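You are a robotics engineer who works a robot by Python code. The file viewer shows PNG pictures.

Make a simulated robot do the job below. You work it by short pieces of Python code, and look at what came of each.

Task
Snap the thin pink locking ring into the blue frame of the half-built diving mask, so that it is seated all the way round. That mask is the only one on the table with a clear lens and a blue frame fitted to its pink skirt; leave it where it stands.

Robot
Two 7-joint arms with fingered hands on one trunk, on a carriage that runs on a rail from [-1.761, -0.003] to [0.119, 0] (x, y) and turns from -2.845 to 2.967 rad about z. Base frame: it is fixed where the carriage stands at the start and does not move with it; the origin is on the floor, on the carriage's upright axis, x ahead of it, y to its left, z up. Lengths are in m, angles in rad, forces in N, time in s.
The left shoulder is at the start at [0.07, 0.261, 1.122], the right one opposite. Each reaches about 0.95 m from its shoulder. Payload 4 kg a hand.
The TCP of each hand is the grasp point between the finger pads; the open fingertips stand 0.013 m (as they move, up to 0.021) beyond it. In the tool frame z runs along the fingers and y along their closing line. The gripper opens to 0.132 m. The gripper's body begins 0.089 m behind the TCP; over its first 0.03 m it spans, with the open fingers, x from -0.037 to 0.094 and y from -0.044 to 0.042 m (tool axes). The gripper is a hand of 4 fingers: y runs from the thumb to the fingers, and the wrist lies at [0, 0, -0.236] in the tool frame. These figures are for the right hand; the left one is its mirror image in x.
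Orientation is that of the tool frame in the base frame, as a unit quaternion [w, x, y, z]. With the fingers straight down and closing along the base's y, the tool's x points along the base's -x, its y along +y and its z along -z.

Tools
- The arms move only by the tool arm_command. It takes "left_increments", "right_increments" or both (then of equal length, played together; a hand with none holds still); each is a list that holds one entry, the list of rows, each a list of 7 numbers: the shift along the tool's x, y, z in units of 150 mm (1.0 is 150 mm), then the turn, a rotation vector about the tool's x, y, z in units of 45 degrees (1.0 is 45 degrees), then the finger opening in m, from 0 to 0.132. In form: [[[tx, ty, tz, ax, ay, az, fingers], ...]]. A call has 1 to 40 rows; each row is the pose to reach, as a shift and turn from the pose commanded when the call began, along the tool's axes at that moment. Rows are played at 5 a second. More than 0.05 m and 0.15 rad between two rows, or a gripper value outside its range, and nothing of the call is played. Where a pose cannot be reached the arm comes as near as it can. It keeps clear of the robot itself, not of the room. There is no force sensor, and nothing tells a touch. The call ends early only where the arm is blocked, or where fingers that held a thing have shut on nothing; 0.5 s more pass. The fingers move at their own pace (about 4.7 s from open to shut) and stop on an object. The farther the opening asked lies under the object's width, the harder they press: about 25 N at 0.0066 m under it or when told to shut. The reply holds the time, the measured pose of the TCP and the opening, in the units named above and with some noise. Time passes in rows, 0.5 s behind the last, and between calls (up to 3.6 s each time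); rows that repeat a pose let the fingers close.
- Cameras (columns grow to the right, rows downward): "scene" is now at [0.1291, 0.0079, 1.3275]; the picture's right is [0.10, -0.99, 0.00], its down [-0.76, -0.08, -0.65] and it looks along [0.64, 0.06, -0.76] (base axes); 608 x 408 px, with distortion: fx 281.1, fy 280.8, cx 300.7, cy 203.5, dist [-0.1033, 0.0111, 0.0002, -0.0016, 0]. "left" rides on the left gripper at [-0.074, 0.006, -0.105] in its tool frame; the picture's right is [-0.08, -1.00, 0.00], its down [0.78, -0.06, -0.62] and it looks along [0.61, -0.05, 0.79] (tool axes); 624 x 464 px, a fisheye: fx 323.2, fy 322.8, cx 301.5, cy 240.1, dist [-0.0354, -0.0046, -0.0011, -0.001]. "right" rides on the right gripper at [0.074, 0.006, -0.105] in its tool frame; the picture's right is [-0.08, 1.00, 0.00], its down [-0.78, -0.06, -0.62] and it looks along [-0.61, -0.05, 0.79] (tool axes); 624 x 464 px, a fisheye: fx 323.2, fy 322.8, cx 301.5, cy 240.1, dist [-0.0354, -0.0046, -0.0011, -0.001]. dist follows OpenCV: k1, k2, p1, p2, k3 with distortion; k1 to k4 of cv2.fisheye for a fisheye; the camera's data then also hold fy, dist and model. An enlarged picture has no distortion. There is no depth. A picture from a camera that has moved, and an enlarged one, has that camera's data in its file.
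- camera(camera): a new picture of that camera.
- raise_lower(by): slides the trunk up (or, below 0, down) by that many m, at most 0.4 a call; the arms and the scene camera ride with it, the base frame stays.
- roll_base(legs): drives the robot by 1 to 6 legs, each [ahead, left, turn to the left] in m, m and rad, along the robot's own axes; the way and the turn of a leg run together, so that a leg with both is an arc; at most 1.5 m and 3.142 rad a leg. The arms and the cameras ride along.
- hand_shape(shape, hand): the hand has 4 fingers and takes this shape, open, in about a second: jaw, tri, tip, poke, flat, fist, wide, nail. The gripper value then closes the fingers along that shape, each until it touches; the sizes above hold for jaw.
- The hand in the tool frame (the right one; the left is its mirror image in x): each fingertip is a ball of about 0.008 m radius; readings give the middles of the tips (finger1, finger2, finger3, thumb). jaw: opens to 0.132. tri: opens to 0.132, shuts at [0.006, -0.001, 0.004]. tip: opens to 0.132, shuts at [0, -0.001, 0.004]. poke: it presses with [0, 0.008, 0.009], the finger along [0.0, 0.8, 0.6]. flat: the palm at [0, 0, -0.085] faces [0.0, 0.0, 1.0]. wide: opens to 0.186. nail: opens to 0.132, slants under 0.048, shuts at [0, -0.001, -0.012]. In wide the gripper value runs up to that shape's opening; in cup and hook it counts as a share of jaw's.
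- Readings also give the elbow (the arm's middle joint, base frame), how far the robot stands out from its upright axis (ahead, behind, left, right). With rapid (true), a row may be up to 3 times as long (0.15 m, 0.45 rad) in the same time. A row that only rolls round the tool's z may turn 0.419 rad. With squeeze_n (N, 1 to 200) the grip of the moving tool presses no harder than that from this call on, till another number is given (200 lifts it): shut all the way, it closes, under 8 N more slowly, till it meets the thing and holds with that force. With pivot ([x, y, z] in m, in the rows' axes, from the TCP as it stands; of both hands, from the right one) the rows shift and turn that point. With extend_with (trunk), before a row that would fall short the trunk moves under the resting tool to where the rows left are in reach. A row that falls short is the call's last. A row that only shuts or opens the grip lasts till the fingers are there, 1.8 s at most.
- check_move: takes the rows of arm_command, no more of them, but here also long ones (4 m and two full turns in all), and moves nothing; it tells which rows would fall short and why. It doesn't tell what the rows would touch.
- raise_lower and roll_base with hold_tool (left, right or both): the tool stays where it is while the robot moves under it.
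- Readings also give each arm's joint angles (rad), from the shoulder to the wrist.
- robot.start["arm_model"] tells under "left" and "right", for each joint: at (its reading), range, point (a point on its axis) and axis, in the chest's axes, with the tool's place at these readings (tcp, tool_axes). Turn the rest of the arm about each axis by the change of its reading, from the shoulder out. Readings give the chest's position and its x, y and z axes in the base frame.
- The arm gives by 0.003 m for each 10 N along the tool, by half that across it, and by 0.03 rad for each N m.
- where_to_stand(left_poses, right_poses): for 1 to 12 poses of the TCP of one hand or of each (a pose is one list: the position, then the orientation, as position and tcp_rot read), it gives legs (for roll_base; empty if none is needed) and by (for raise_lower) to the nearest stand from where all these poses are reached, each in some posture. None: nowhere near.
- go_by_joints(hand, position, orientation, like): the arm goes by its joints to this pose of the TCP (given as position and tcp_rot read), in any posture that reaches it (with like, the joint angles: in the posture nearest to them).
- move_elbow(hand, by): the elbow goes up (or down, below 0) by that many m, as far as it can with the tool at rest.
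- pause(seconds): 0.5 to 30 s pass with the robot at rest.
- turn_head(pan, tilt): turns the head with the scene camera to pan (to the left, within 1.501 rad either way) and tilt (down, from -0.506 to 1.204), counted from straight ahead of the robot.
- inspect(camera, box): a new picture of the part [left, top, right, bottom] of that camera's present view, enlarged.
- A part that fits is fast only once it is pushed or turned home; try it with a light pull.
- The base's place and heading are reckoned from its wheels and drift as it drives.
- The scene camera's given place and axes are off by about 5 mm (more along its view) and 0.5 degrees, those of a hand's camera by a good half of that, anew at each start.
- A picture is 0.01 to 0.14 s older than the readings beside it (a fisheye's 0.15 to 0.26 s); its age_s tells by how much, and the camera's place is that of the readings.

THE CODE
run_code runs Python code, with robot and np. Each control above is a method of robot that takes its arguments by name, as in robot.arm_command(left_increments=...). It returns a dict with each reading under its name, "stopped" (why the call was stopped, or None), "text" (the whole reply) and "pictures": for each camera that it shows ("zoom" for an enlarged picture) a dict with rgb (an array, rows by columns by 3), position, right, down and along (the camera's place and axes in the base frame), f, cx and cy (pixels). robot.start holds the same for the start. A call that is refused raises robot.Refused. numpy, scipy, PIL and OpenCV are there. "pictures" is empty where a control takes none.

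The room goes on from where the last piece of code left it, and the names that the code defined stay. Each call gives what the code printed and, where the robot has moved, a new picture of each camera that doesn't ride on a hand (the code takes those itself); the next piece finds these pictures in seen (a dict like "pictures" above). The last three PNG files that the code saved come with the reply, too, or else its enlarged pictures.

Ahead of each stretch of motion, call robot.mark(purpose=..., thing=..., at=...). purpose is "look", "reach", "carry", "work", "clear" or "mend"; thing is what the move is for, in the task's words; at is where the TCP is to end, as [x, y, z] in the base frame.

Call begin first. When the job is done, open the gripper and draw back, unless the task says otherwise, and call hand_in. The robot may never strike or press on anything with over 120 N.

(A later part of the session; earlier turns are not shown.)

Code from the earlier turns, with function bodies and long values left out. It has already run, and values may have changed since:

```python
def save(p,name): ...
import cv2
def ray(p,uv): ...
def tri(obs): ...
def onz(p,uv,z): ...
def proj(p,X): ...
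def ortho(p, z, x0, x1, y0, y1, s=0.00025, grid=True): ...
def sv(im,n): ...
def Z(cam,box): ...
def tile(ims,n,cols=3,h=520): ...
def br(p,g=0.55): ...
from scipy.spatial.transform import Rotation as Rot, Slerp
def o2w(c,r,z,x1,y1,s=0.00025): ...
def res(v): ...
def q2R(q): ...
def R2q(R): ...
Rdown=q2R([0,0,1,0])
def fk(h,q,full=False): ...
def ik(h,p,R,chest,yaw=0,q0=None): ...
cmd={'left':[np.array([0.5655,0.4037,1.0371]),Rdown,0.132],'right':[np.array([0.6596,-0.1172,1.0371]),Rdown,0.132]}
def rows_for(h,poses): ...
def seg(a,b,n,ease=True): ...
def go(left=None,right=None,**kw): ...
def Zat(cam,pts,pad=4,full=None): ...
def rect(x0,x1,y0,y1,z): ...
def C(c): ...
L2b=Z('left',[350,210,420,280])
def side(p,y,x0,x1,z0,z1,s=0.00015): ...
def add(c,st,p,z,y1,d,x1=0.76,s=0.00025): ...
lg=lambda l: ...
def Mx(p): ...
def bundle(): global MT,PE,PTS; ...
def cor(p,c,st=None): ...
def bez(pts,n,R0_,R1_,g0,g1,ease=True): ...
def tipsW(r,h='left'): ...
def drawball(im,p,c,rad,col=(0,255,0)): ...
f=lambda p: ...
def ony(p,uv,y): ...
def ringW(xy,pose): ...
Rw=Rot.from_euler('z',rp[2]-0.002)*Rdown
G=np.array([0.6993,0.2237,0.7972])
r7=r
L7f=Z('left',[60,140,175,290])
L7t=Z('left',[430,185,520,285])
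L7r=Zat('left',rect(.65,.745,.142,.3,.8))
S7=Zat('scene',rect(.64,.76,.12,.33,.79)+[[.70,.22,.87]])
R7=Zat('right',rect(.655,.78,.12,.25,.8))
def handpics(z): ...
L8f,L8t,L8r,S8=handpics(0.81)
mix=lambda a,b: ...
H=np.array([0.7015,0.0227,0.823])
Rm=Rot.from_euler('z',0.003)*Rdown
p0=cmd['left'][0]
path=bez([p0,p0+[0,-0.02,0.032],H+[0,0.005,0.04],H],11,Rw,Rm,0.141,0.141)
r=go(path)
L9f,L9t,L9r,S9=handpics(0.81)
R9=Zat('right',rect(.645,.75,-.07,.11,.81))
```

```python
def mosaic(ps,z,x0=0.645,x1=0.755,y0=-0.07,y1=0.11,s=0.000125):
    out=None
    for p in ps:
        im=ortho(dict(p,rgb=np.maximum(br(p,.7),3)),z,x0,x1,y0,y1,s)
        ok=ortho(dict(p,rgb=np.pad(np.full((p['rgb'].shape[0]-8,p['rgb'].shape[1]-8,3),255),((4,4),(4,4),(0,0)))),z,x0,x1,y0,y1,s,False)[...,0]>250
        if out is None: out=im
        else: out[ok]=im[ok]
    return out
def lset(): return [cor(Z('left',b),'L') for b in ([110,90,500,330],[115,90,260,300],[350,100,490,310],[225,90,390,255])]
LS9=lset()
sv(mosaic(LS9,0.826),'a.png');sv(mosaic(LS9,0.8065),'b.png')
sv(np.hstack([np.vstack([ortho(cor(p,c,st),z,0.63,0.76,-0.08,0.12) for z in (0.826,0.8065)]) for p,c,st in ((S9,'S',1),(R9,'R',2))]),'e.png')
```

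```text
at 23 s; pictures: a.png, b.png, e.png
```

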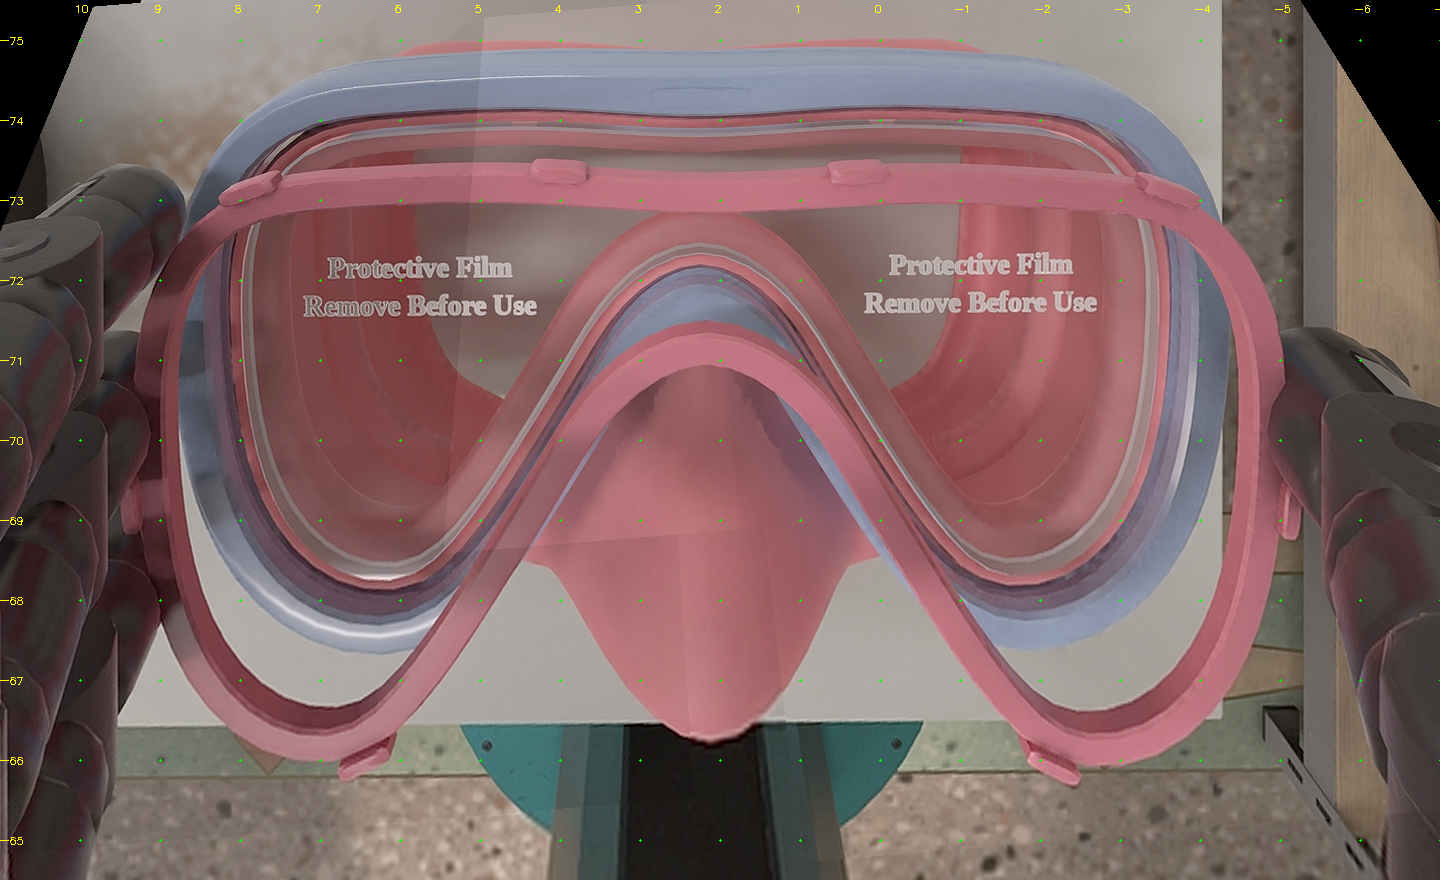

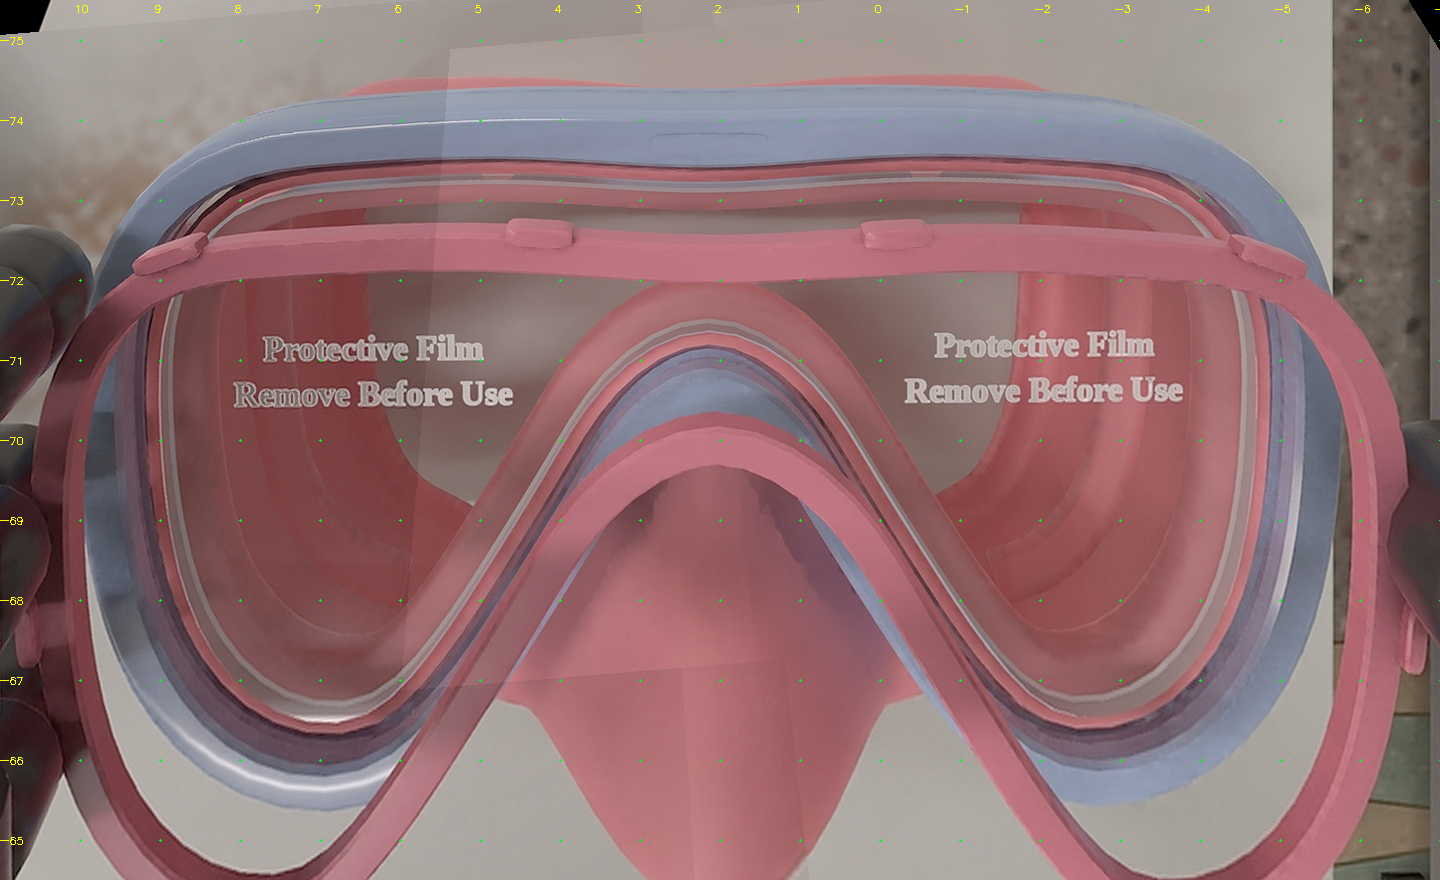

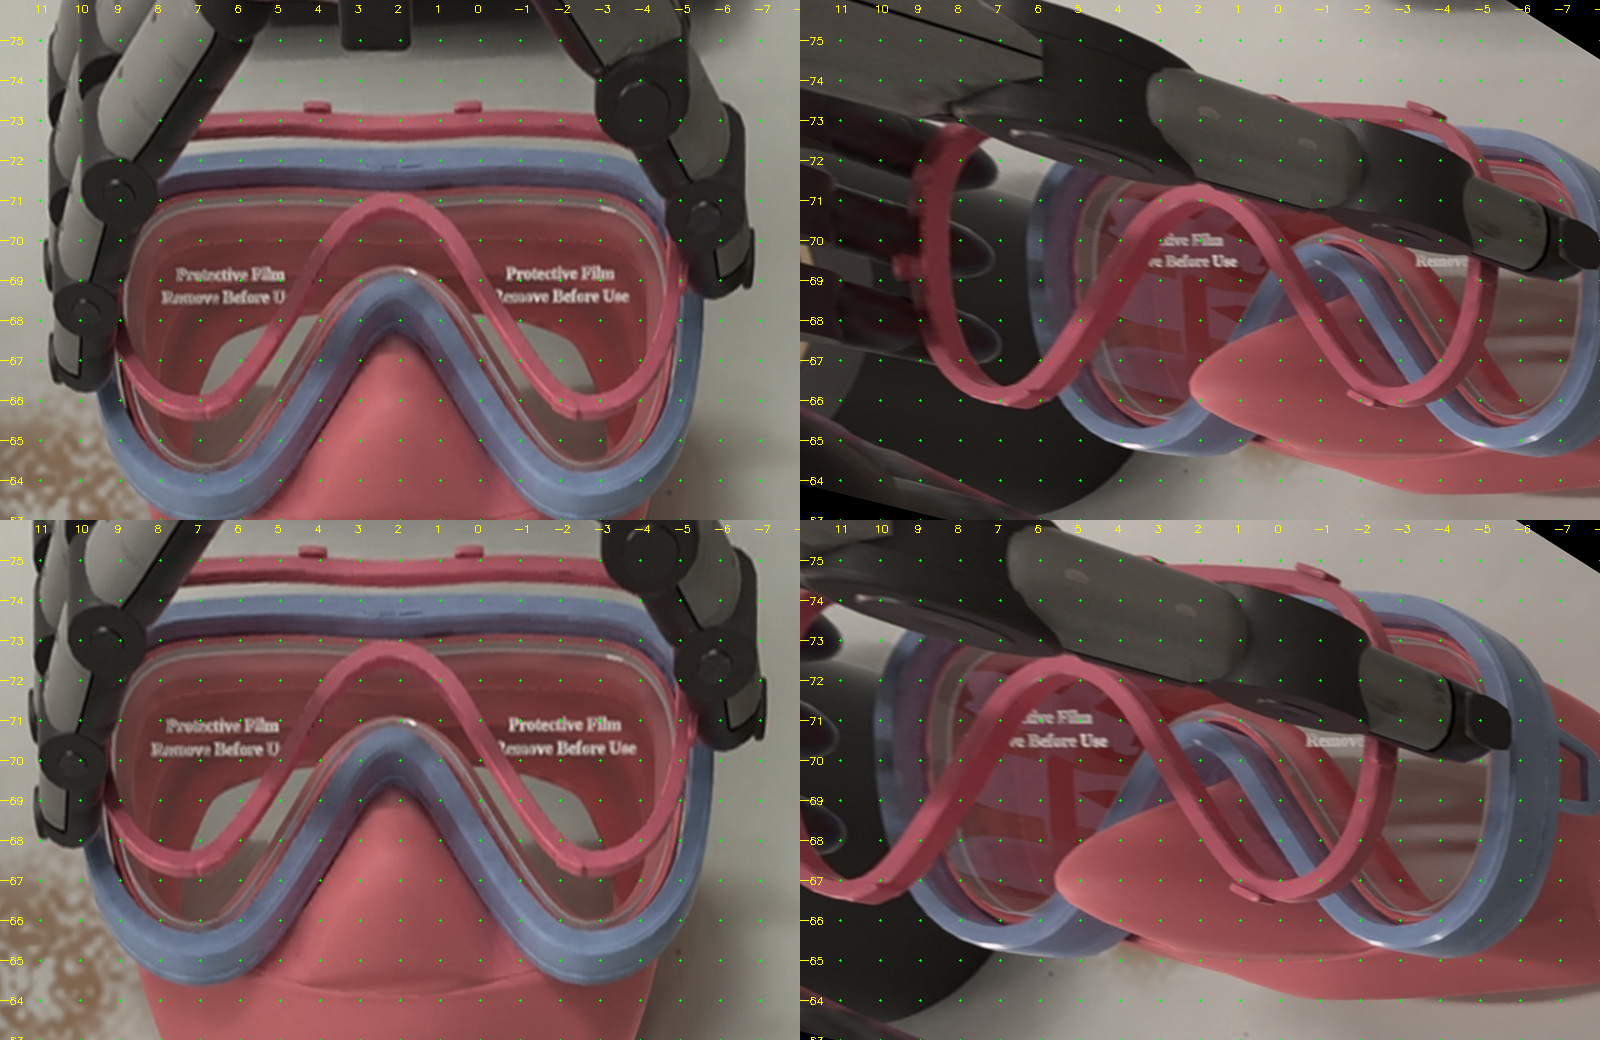

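```python
H=np.array([0.7025,0.0228,0.8175]);Rm=Rot.from_euler('z',0.013)*Rdown
robot.mark(purpose='carry',thing='pink locking ring',at=list(H))
r=go(seg(cmd['left'],(H,Rm,0.141),3));r10=r
LS10=lset();S10=Zat('scene',rect(.64,.76,-.08,.125,.81));R10=Zat('right',rect(.645,.75,-.07,.11,.81))
sv(mosaic(LS10,0.8195),'a.png');sv(mosaic(LS10,0.806),'b.png')
sv(np.hstack([np.vstack([ortho(cor(p,c,st),z,0.63,0.76,-0.08,0.12) for z in (0.8195,0.806)]) for p,c,st in ((S10,'S',1),(R10,'R',2))]),'e.png')
```

```text
left t 24.6 pos [0.7034, 0.0219, 0.8186] err mm [ 0.9 -0.9  1.1] rot err [ 0.    -0.002 -0.007] open 0.1419 tips [[-0.0233, 0.0783, 0.0033], [0.0002, 0.0788, 0.0029], [0.0225, 0.0774, 0.0032], [0.0001, -0.0818, 0.0002]] chest z 1.1216
at 25 s; pictures: scene, a.png, b.png, e.png
```

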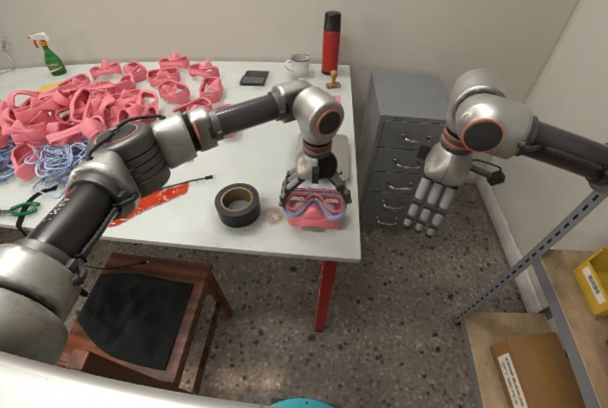

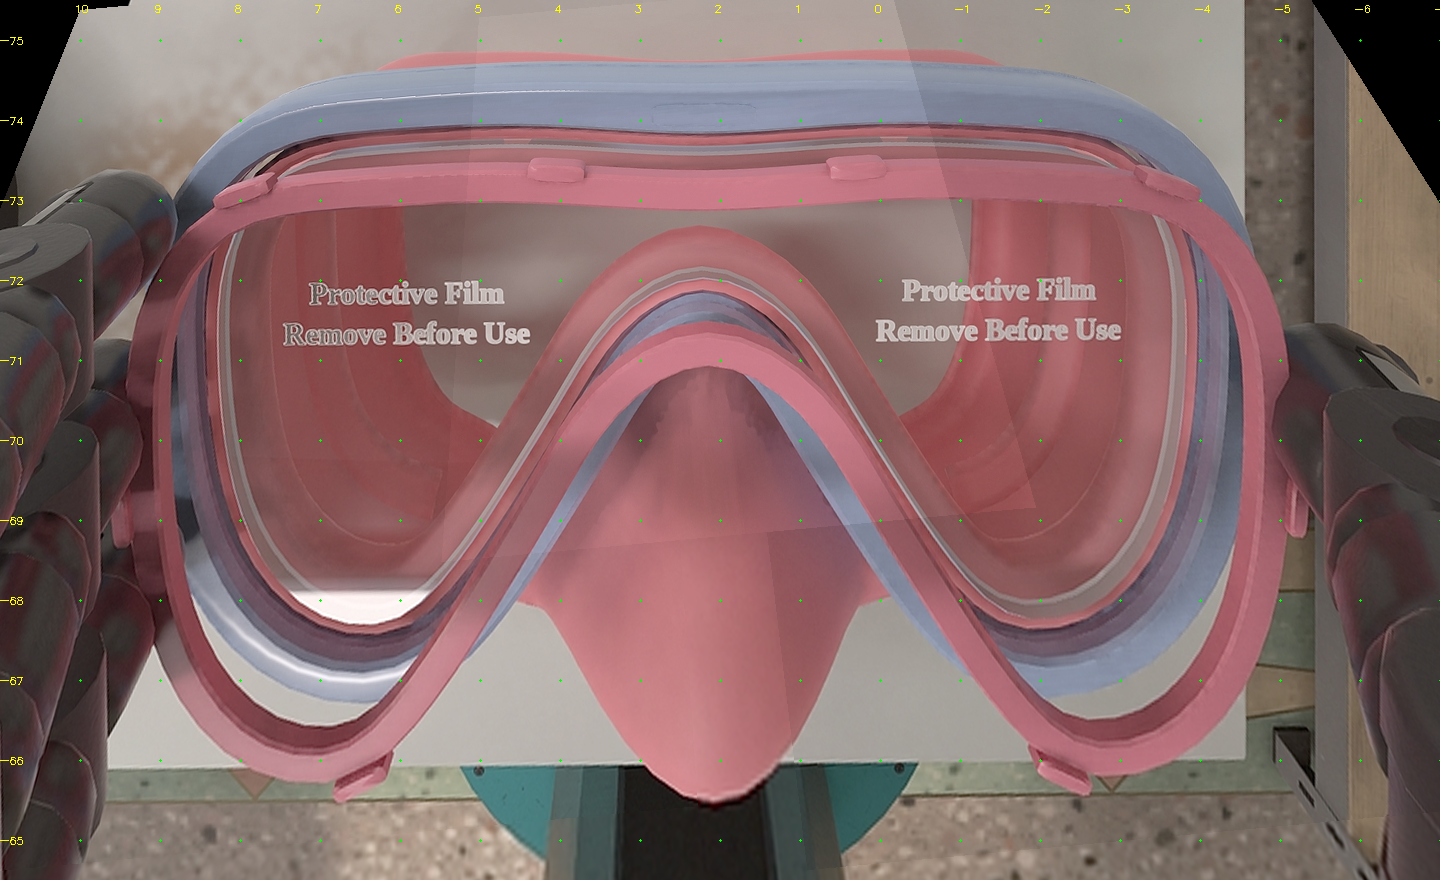

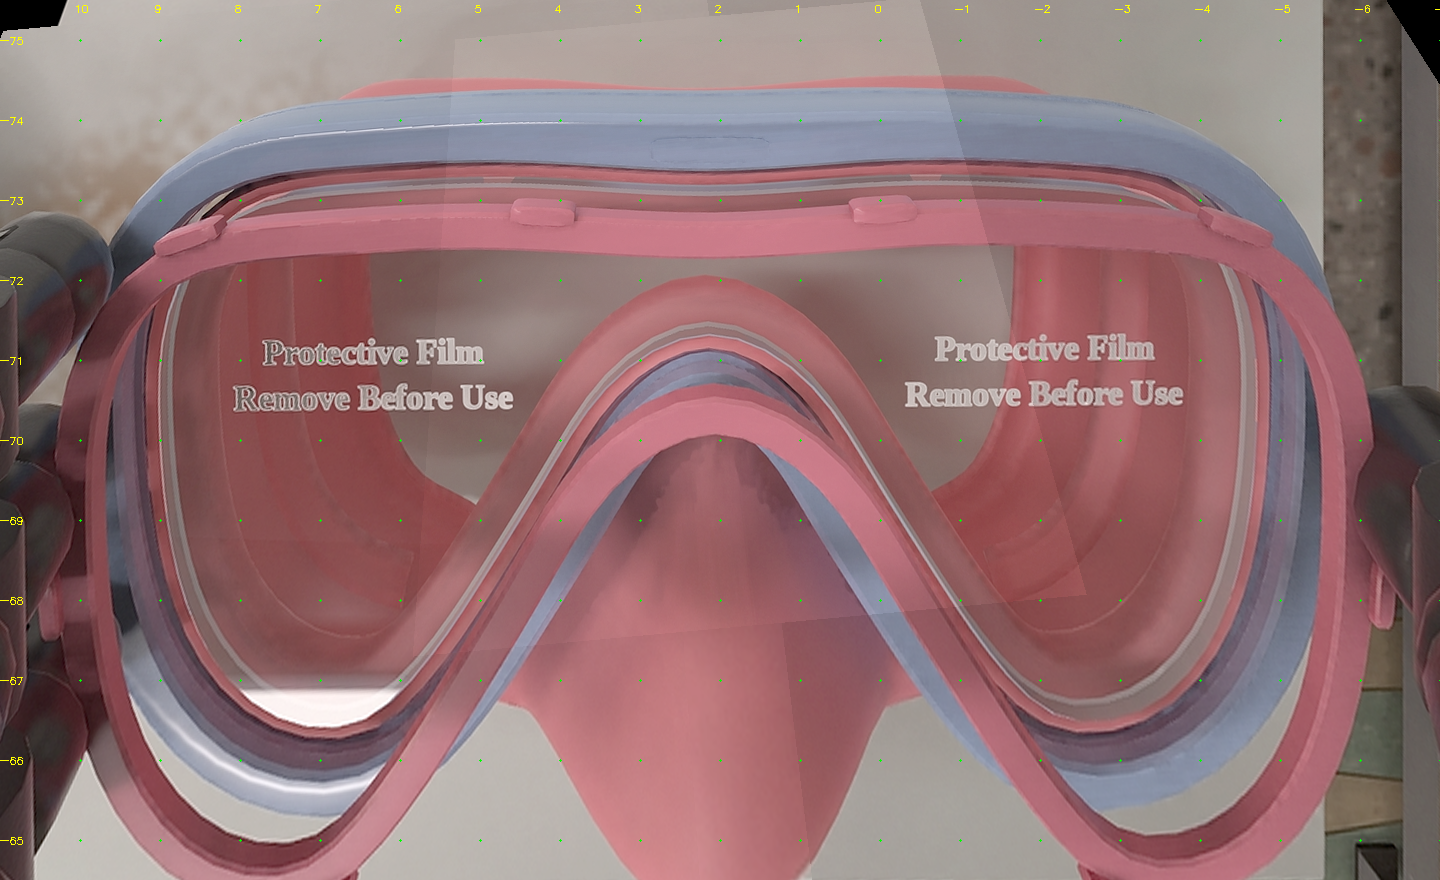

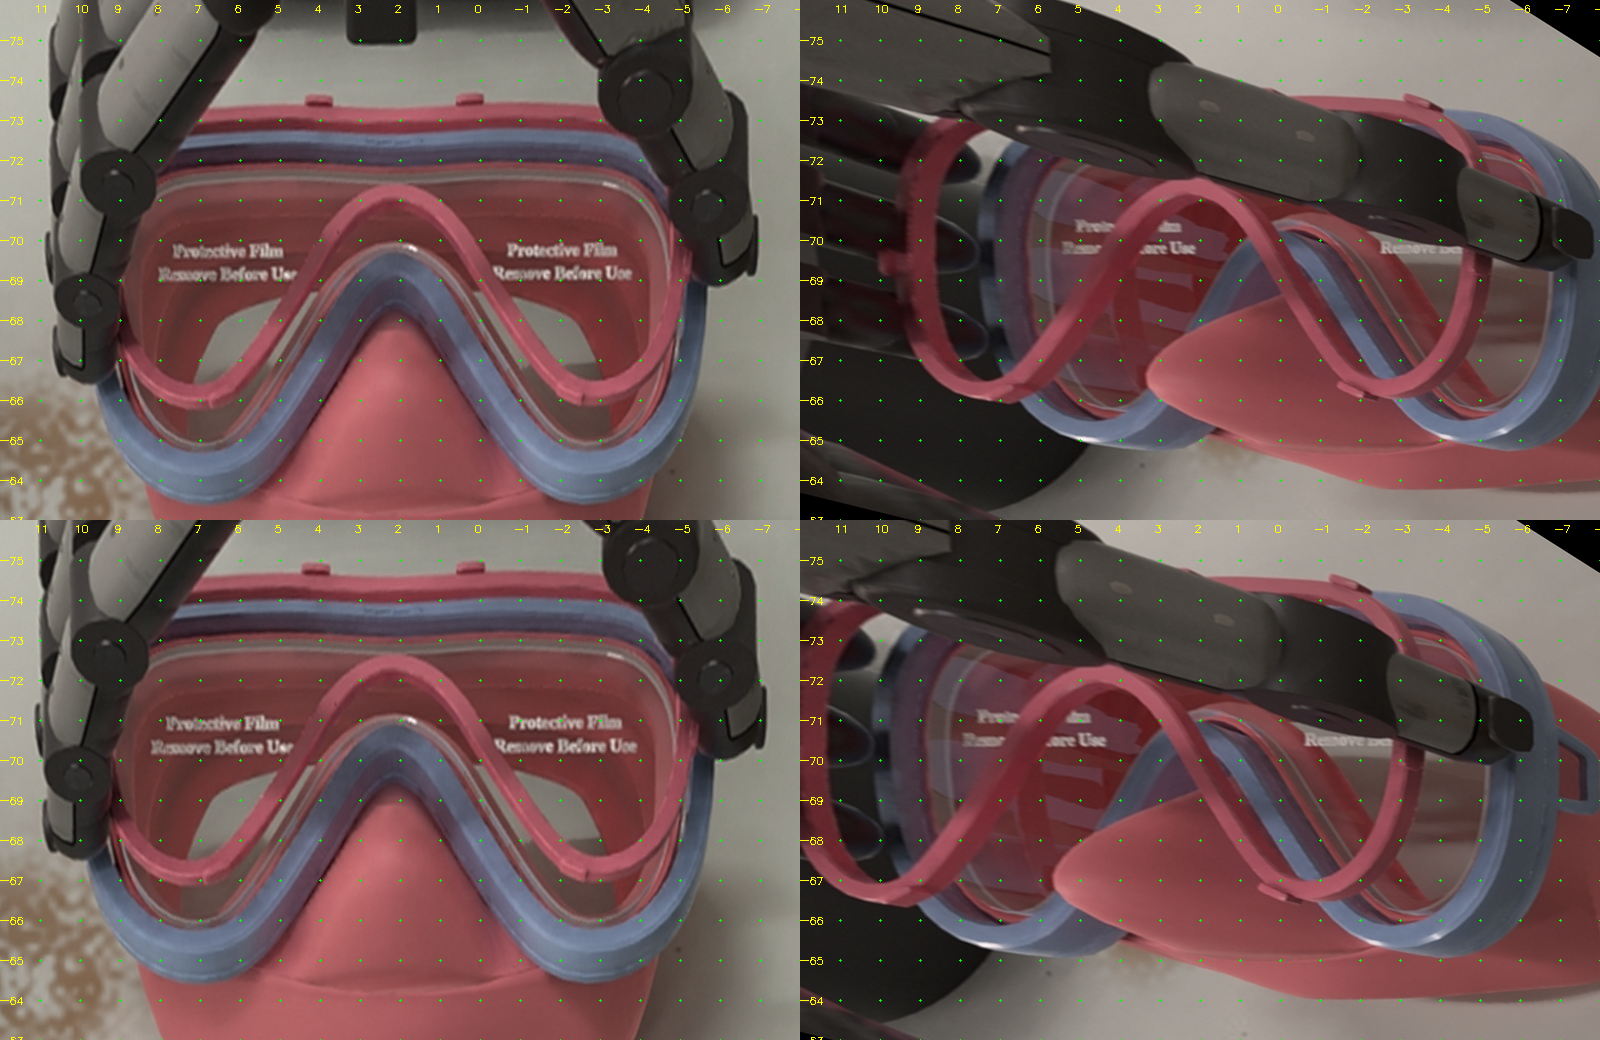

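```python
robot.mark(purpose='clear',thing='pink locking ring',at=list(H))
r=go([(H,Rm,0.160)]);r11=r
LS11=lset();S11=Zat('scene',rect(.64,.76,-.08,.125,.81));R11=Zat('right',rect(.645,.75,-.07,.11,.81))
sv(mosaic(LS11,0.806),'b.png');tile([S11,br(R11,.75)],'a.png',2,760)
```

```text
left t 25.8 pos [0.7034, 0.0224, 0.819] err mm [ 0.9 -0.4  1.5] rot err [ 0.    -0.002 -0.007] open 0.1626 tips [[-0.0226, 0.0862, -0.0044], [0.0005, 0.0884, -0.004], [0.0231, 0.0876, -0.0031], [0.0008, -0.0893, -0.0051]] chest z 1.1216
at 26 s; pictures: scene, b.png, a.png
```

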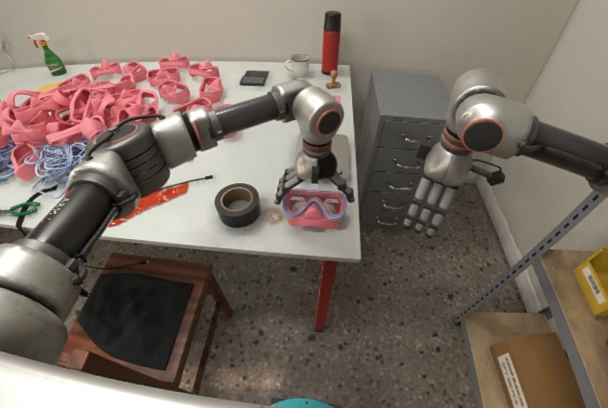

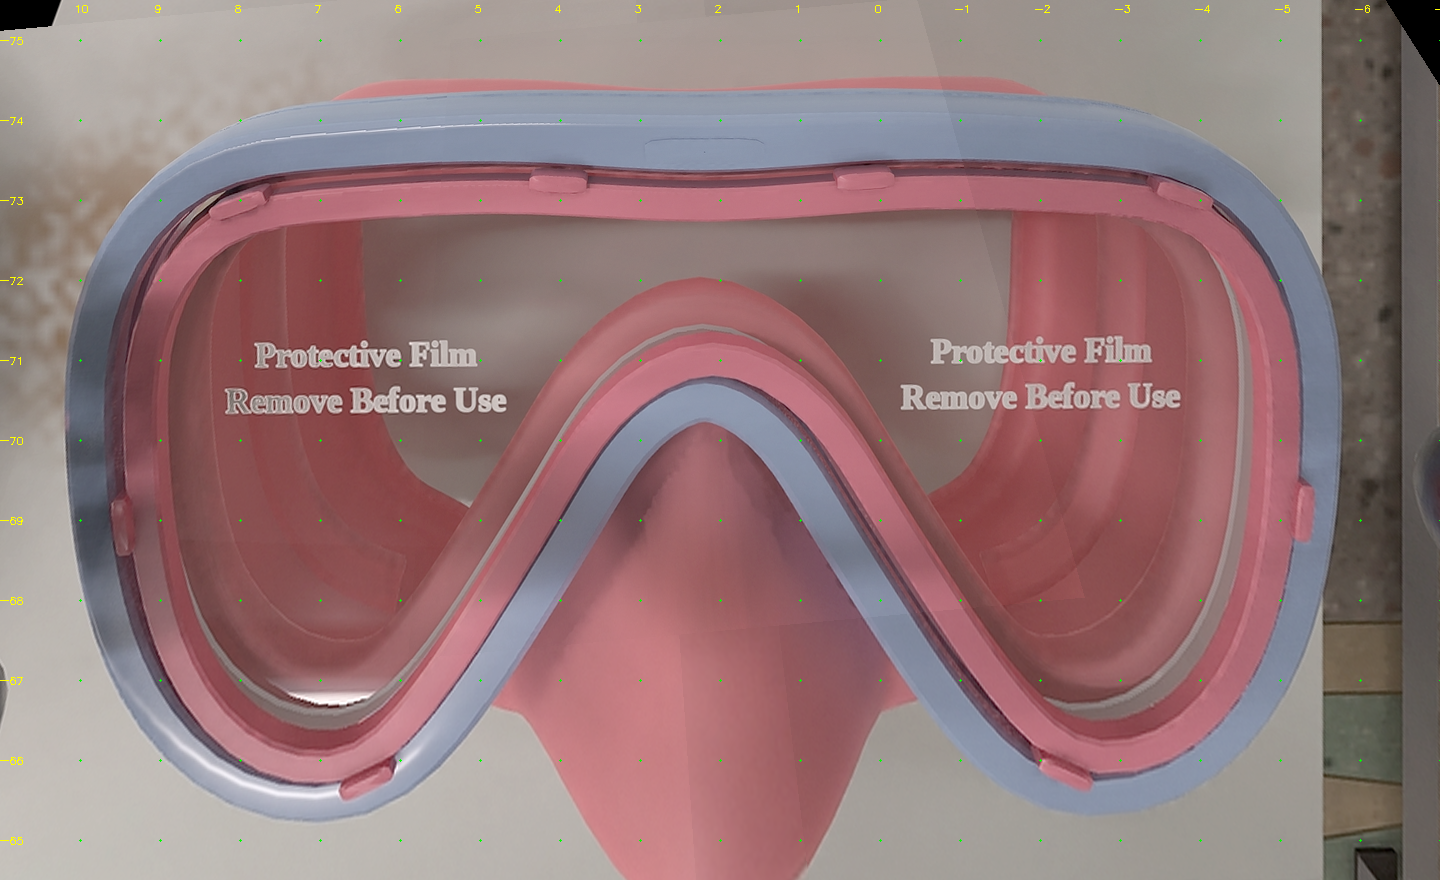

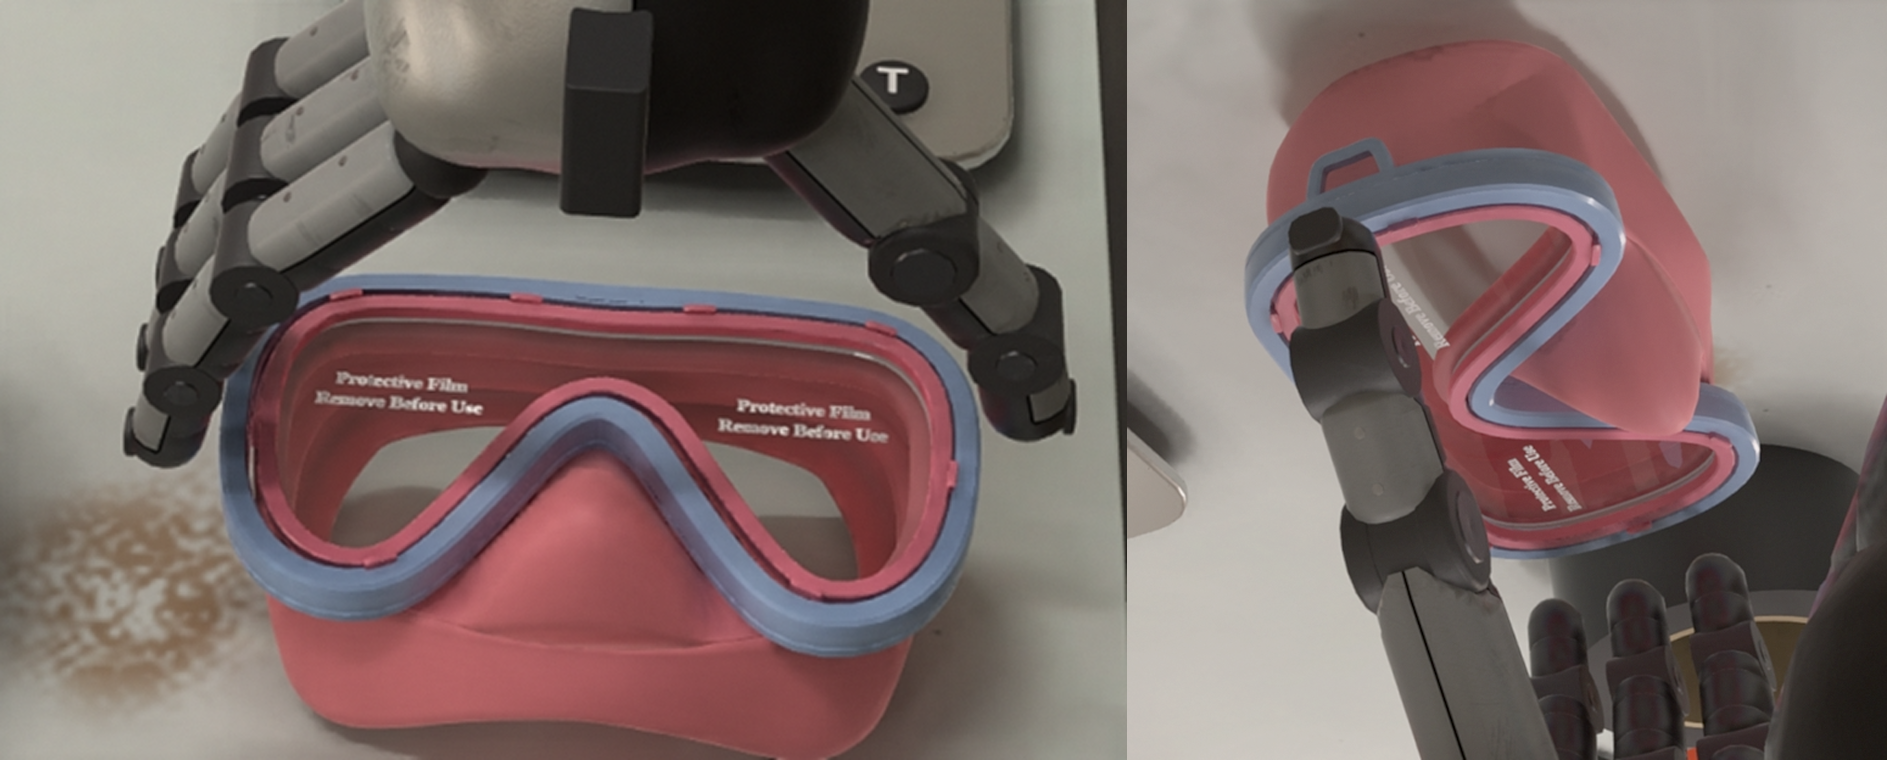

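```python
robot.mark(purpose='reach',thing='pink locking ring',at=[0.693,0.085,0.842])
p0=cmd['left'][0]
r=go(bez([p0,p0+[0,0.005,0.025],[0.695,0.085,0.842]],5,Rm,Rdown,0.160,0.160),squeeze_n=200)
r=robot.hand_shape(shape='poke',hand='left');print(r['text']);r12=r
L12=C('left');S12=Zat('scene',rect(.64,.76,-.02,.18,.80)+[[.7,.08,.93]]);R12=Zat('right',rect(.645,.75,-.07,.11,.81))
tile([br(L12,.7),br(S12,.7)],'a.png',2,700)
```

```text
left t 27.3 pos [0.6943, 0.0844, 0.8424] err mm [-0.7 -0.6  0.4] rot err [-0.004  0.002  0.   ] open 0.163 tips [[-0.0226, 0.0862, -0.0044], [0.0005, 0.0884, -0.004], [0.0231, 0.0876, -0.0031], [-0.0005, -0.0887, -0.0057]] chest z 1.1217
time_s: 28.9
left_position: [0.6941, 0.0846, 0.8421]
left_tcp_rot: [-0.002, 0.0, 1.0, -0.001]
left_opening: 0.0
left_shape: poke
left_fingertips: [[-0.0228, 0.0086, -0.032], [0.0004, 0.0134, -0.028], [0.0239, 0.0098, -0.0325], [0.0003, 0.0008, 0.0025]]
left_joint angles: [1.393, 0.391, -1.405, 1.363, -1.749, 1.63, -0.618]
left_elbow: [0.5318, 0.3733, 1.0669]
right_position: [0.6394, -0.2205, 0.8999]
right_tcp_rot: [-0.001, -0.538, 0.843, -0.001]
right_opening: 0.1318
right_shape: jaw
right_fingertips: [[0.0233, 0.0744, 0.0051], [-0.0004, 0.0741, 0.0046], [-0.023, 0.0734, 0.0042], [0.0006, -0.0748, 0.0031]]
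right_joint angles: [1.518, 0.813, -1.468, 2.112, 1.574, -1.648, -1.41]
right_elbow: [0.4571, -0.5101, 1.1109]
trunk travel left (down, up): [-0.599, 0.341]
robot x, y, heading: [0.1101, 0.0016, 0.0]
stands out: [0.686, 2.081, 0.45, 0.58]
chest position: [0.1104, -0.0008, 1.1216]
chest axes: [[1.0, -0.0001, 0.0], [0.0001, 1.0, 0.0], [0.0, 0.0, 1.0]]
head pan, tilt: [0.099, 0.867]
at 29 s; pictures: scene, a.png
```

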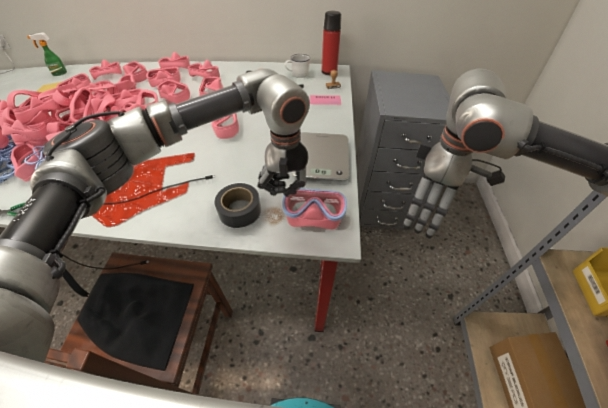

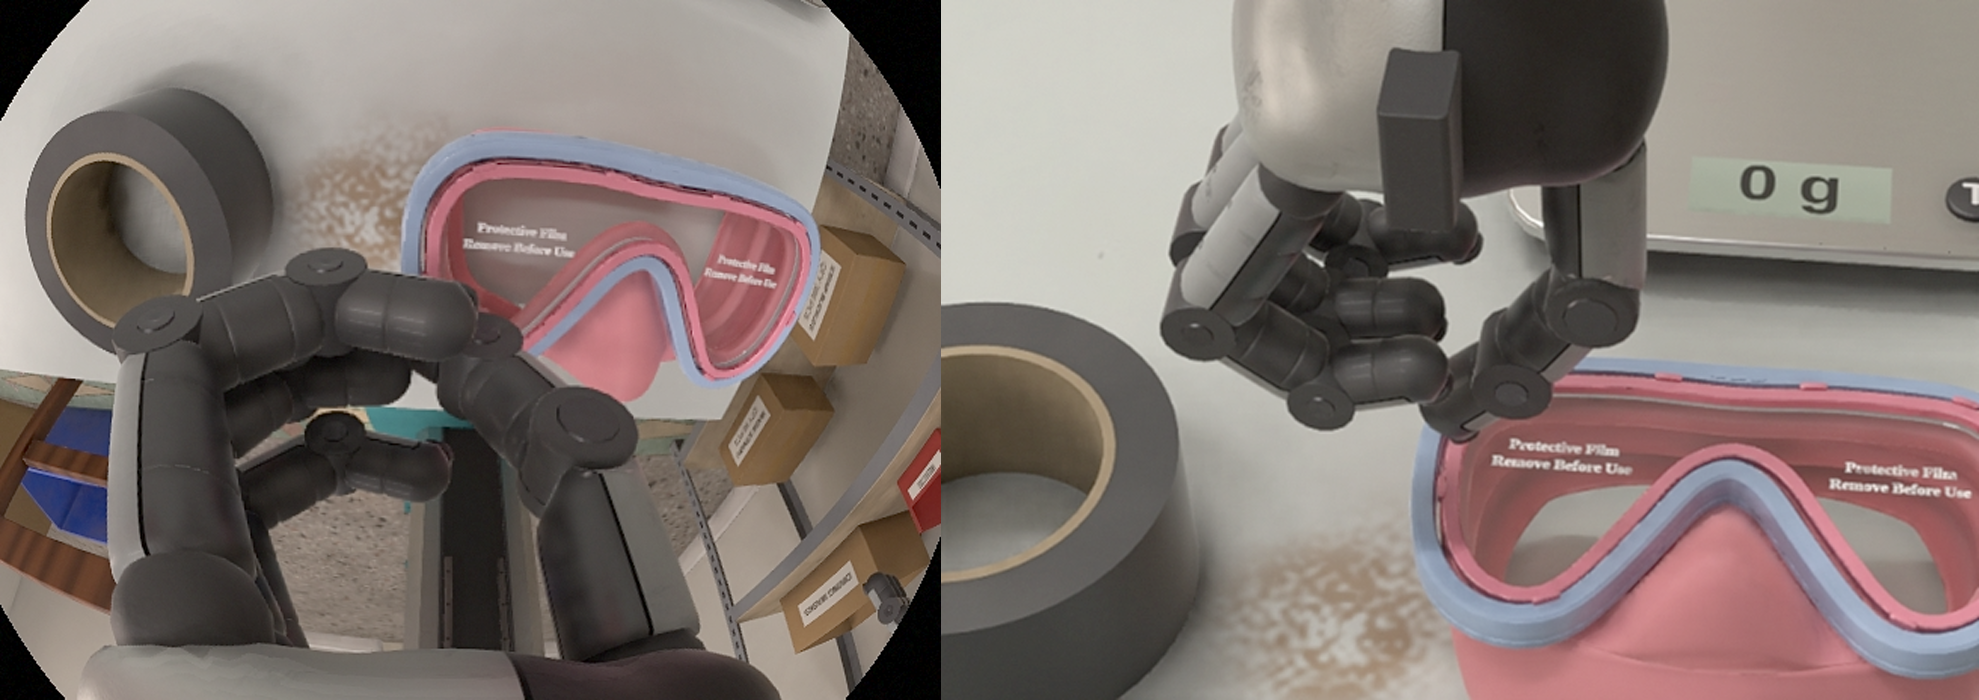

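```python
T=tipsW(r12);print(T)
St=Zat('scene',[T[3]+[0,.02,-.015],T[3]+[0,-.03,.02]])
im=br(St,.5);drawball(im,cor(St,'S',1),T[3],.009)
R12=Zat('right',[T[3]+[.03,0,-.03],T[3]+[-.03,0,.02]]);im2=br(R12,.5);drawball(im2,cor(R12,'R',2),T[3],.009)
tile([im,im2],'a.png',2,700)
# nail seen earlier from the side (nail shape) and upright (wide)
sv(np.hstack([side(cor(L2b,'L',2),0.2202,0.67,0.71,0.825,0.865,0.00006),cv2.resize(br(S11,.5)[170:260,510:600],(667,667),interpolation=cv2.INTER_CUBIC)]),'b.png')
ML=[cor(Zat('left',rect(.65,.745,y0,y1,.806)),'L') for y0,y1 in ((-.06,.105),(-.06,.03),(.015,.105))]
sv(mosaic(ML,0.807),'c.png')
```

```text
[[0.717  0.0933 0.874 ]
 [0.6938 0.0981 0.8701]
 [0.6703 0.0945 0.8747]
 [0.6938 0.0854 0.8396]]
at 29 s; pictures: a.png, b.png, c.png
```

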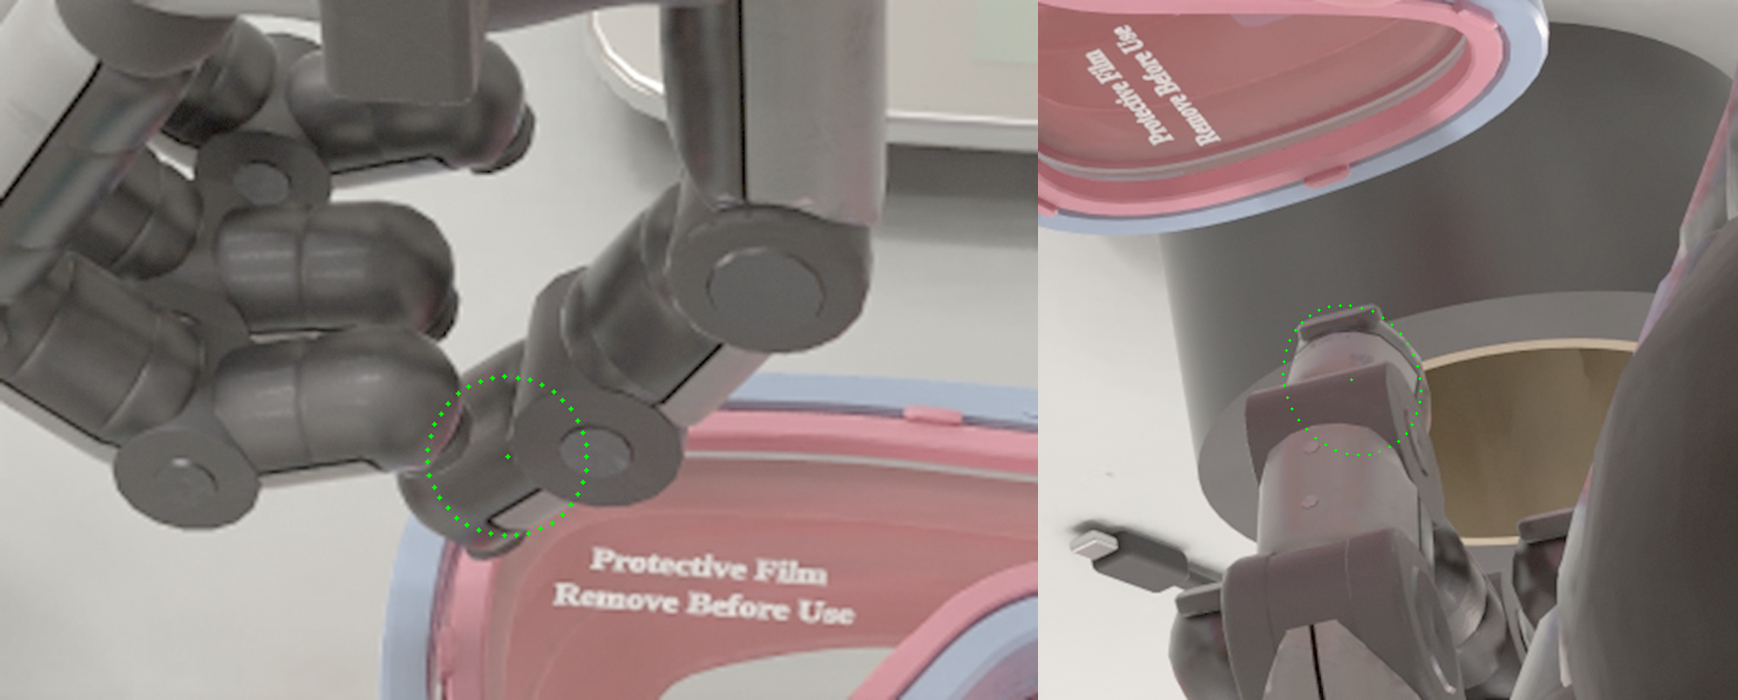

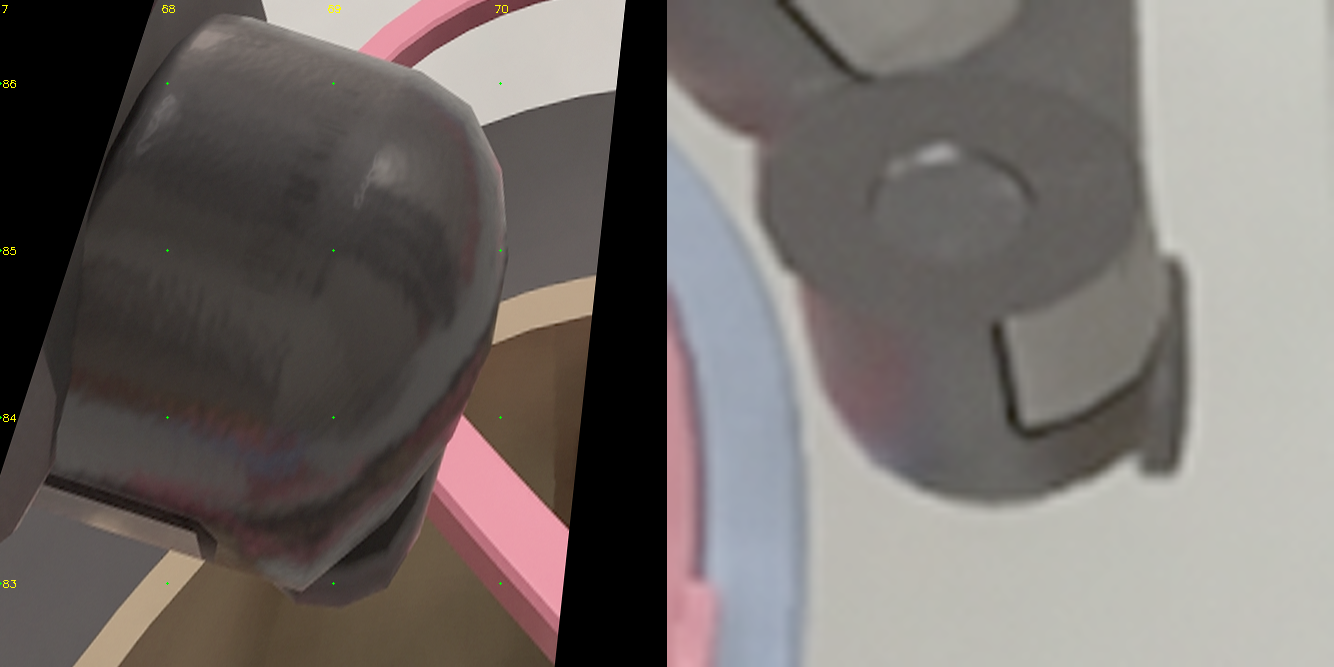

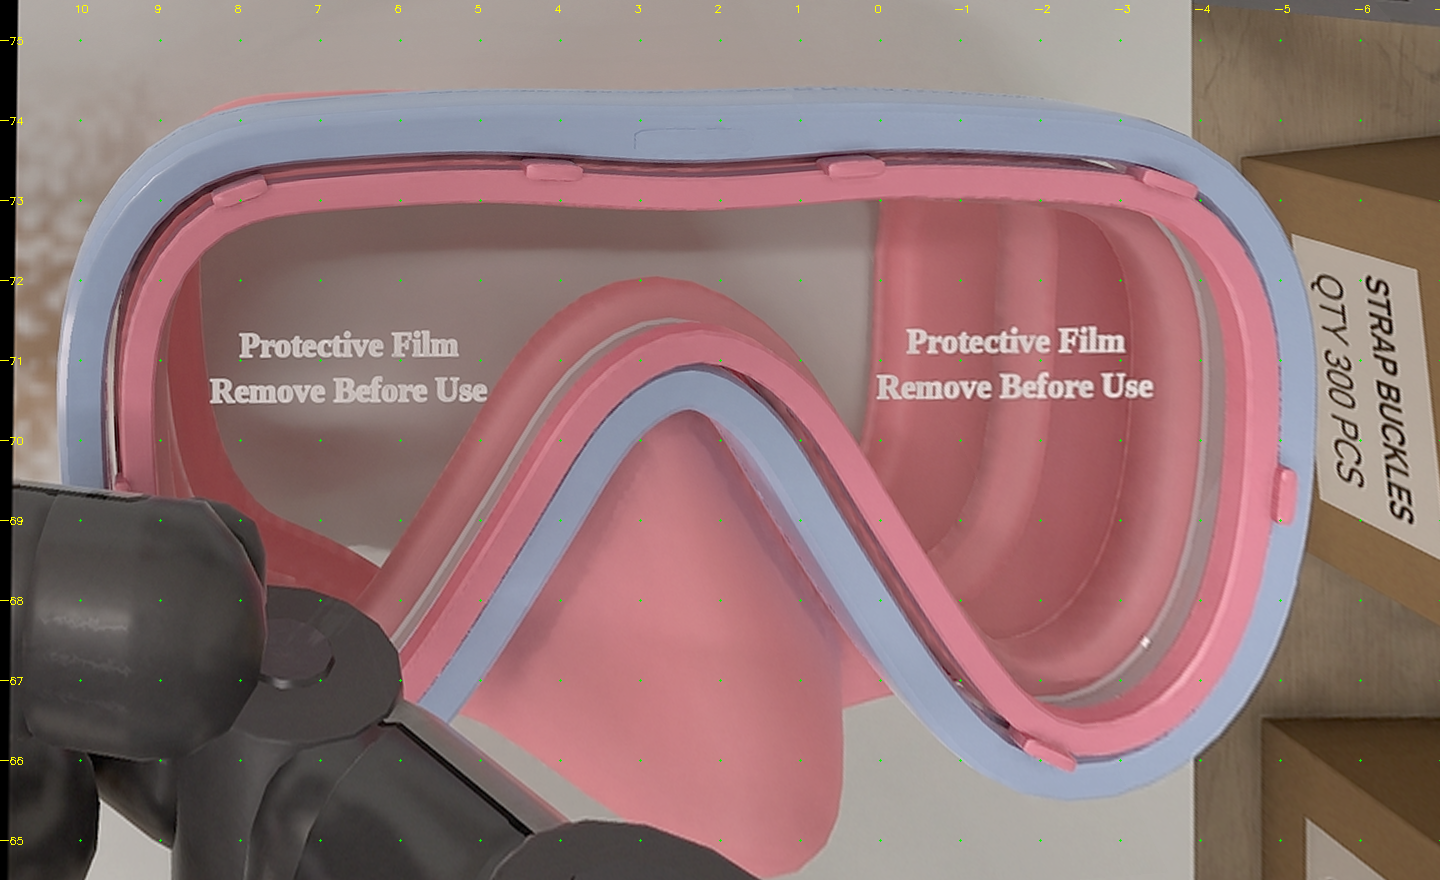

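```python
q=cor(St,'S',1)
def onx(p,uv,x):
    o,d=ray(p,uv);return o+d*(x-o[0])/d[0]
k=410/700
print('text',onz(q,(708*k,567*k),.8036),'ball',onx(q,(478*k,468*k),.694),'nail',onx(q,(478*k,552*k),.690),'lug4',onz(q,(447*k,652*k),.8075),'f3',onx(q,(392*k,392*k),.671))
print(PTS['tL'],PTS['tR'])
# ring centre line near the lugs, ring frame, pulled 0.7 mm inward
CL={'L end':(-0.0115,0.0702),'L corner':(0.0247,0.0570),'L top':(0.0266,0.0188),'R top':(0.0266,-0.0188),'R corner':(0.0247,-0.0570),'R end':(-0.0115,-0.0702),'R lobe':(-0.0424,-0.0455),'L lobe':(-0.0424,0.0455),'arch':(0.0075,0)}
im=mosaic(LS11,0.8075)
for n,xy in CL.items():
    w=ringW(xy,np.array([0.7035,0.0214,0.008]));cv2.circle(im,(int((0.11-w[1])/0.000125),int((0.755-w[0])/0.000125)),5,(255,255,0),-1)
sv(im,'d.png')
```

```text
text [0.711  0.0647 0.8036] ball [0.694  0.0888 0.837 ] nail [0.69   0.0887 0.8272] lug4 [0.6915 0.0933 0.8075] f3 [0.671  0.0936 0.8734]
[0.711  0.0647 0.8035] [ 0.7114 -0.0212  0.8034]
at 29 s; pictures: d.png
```

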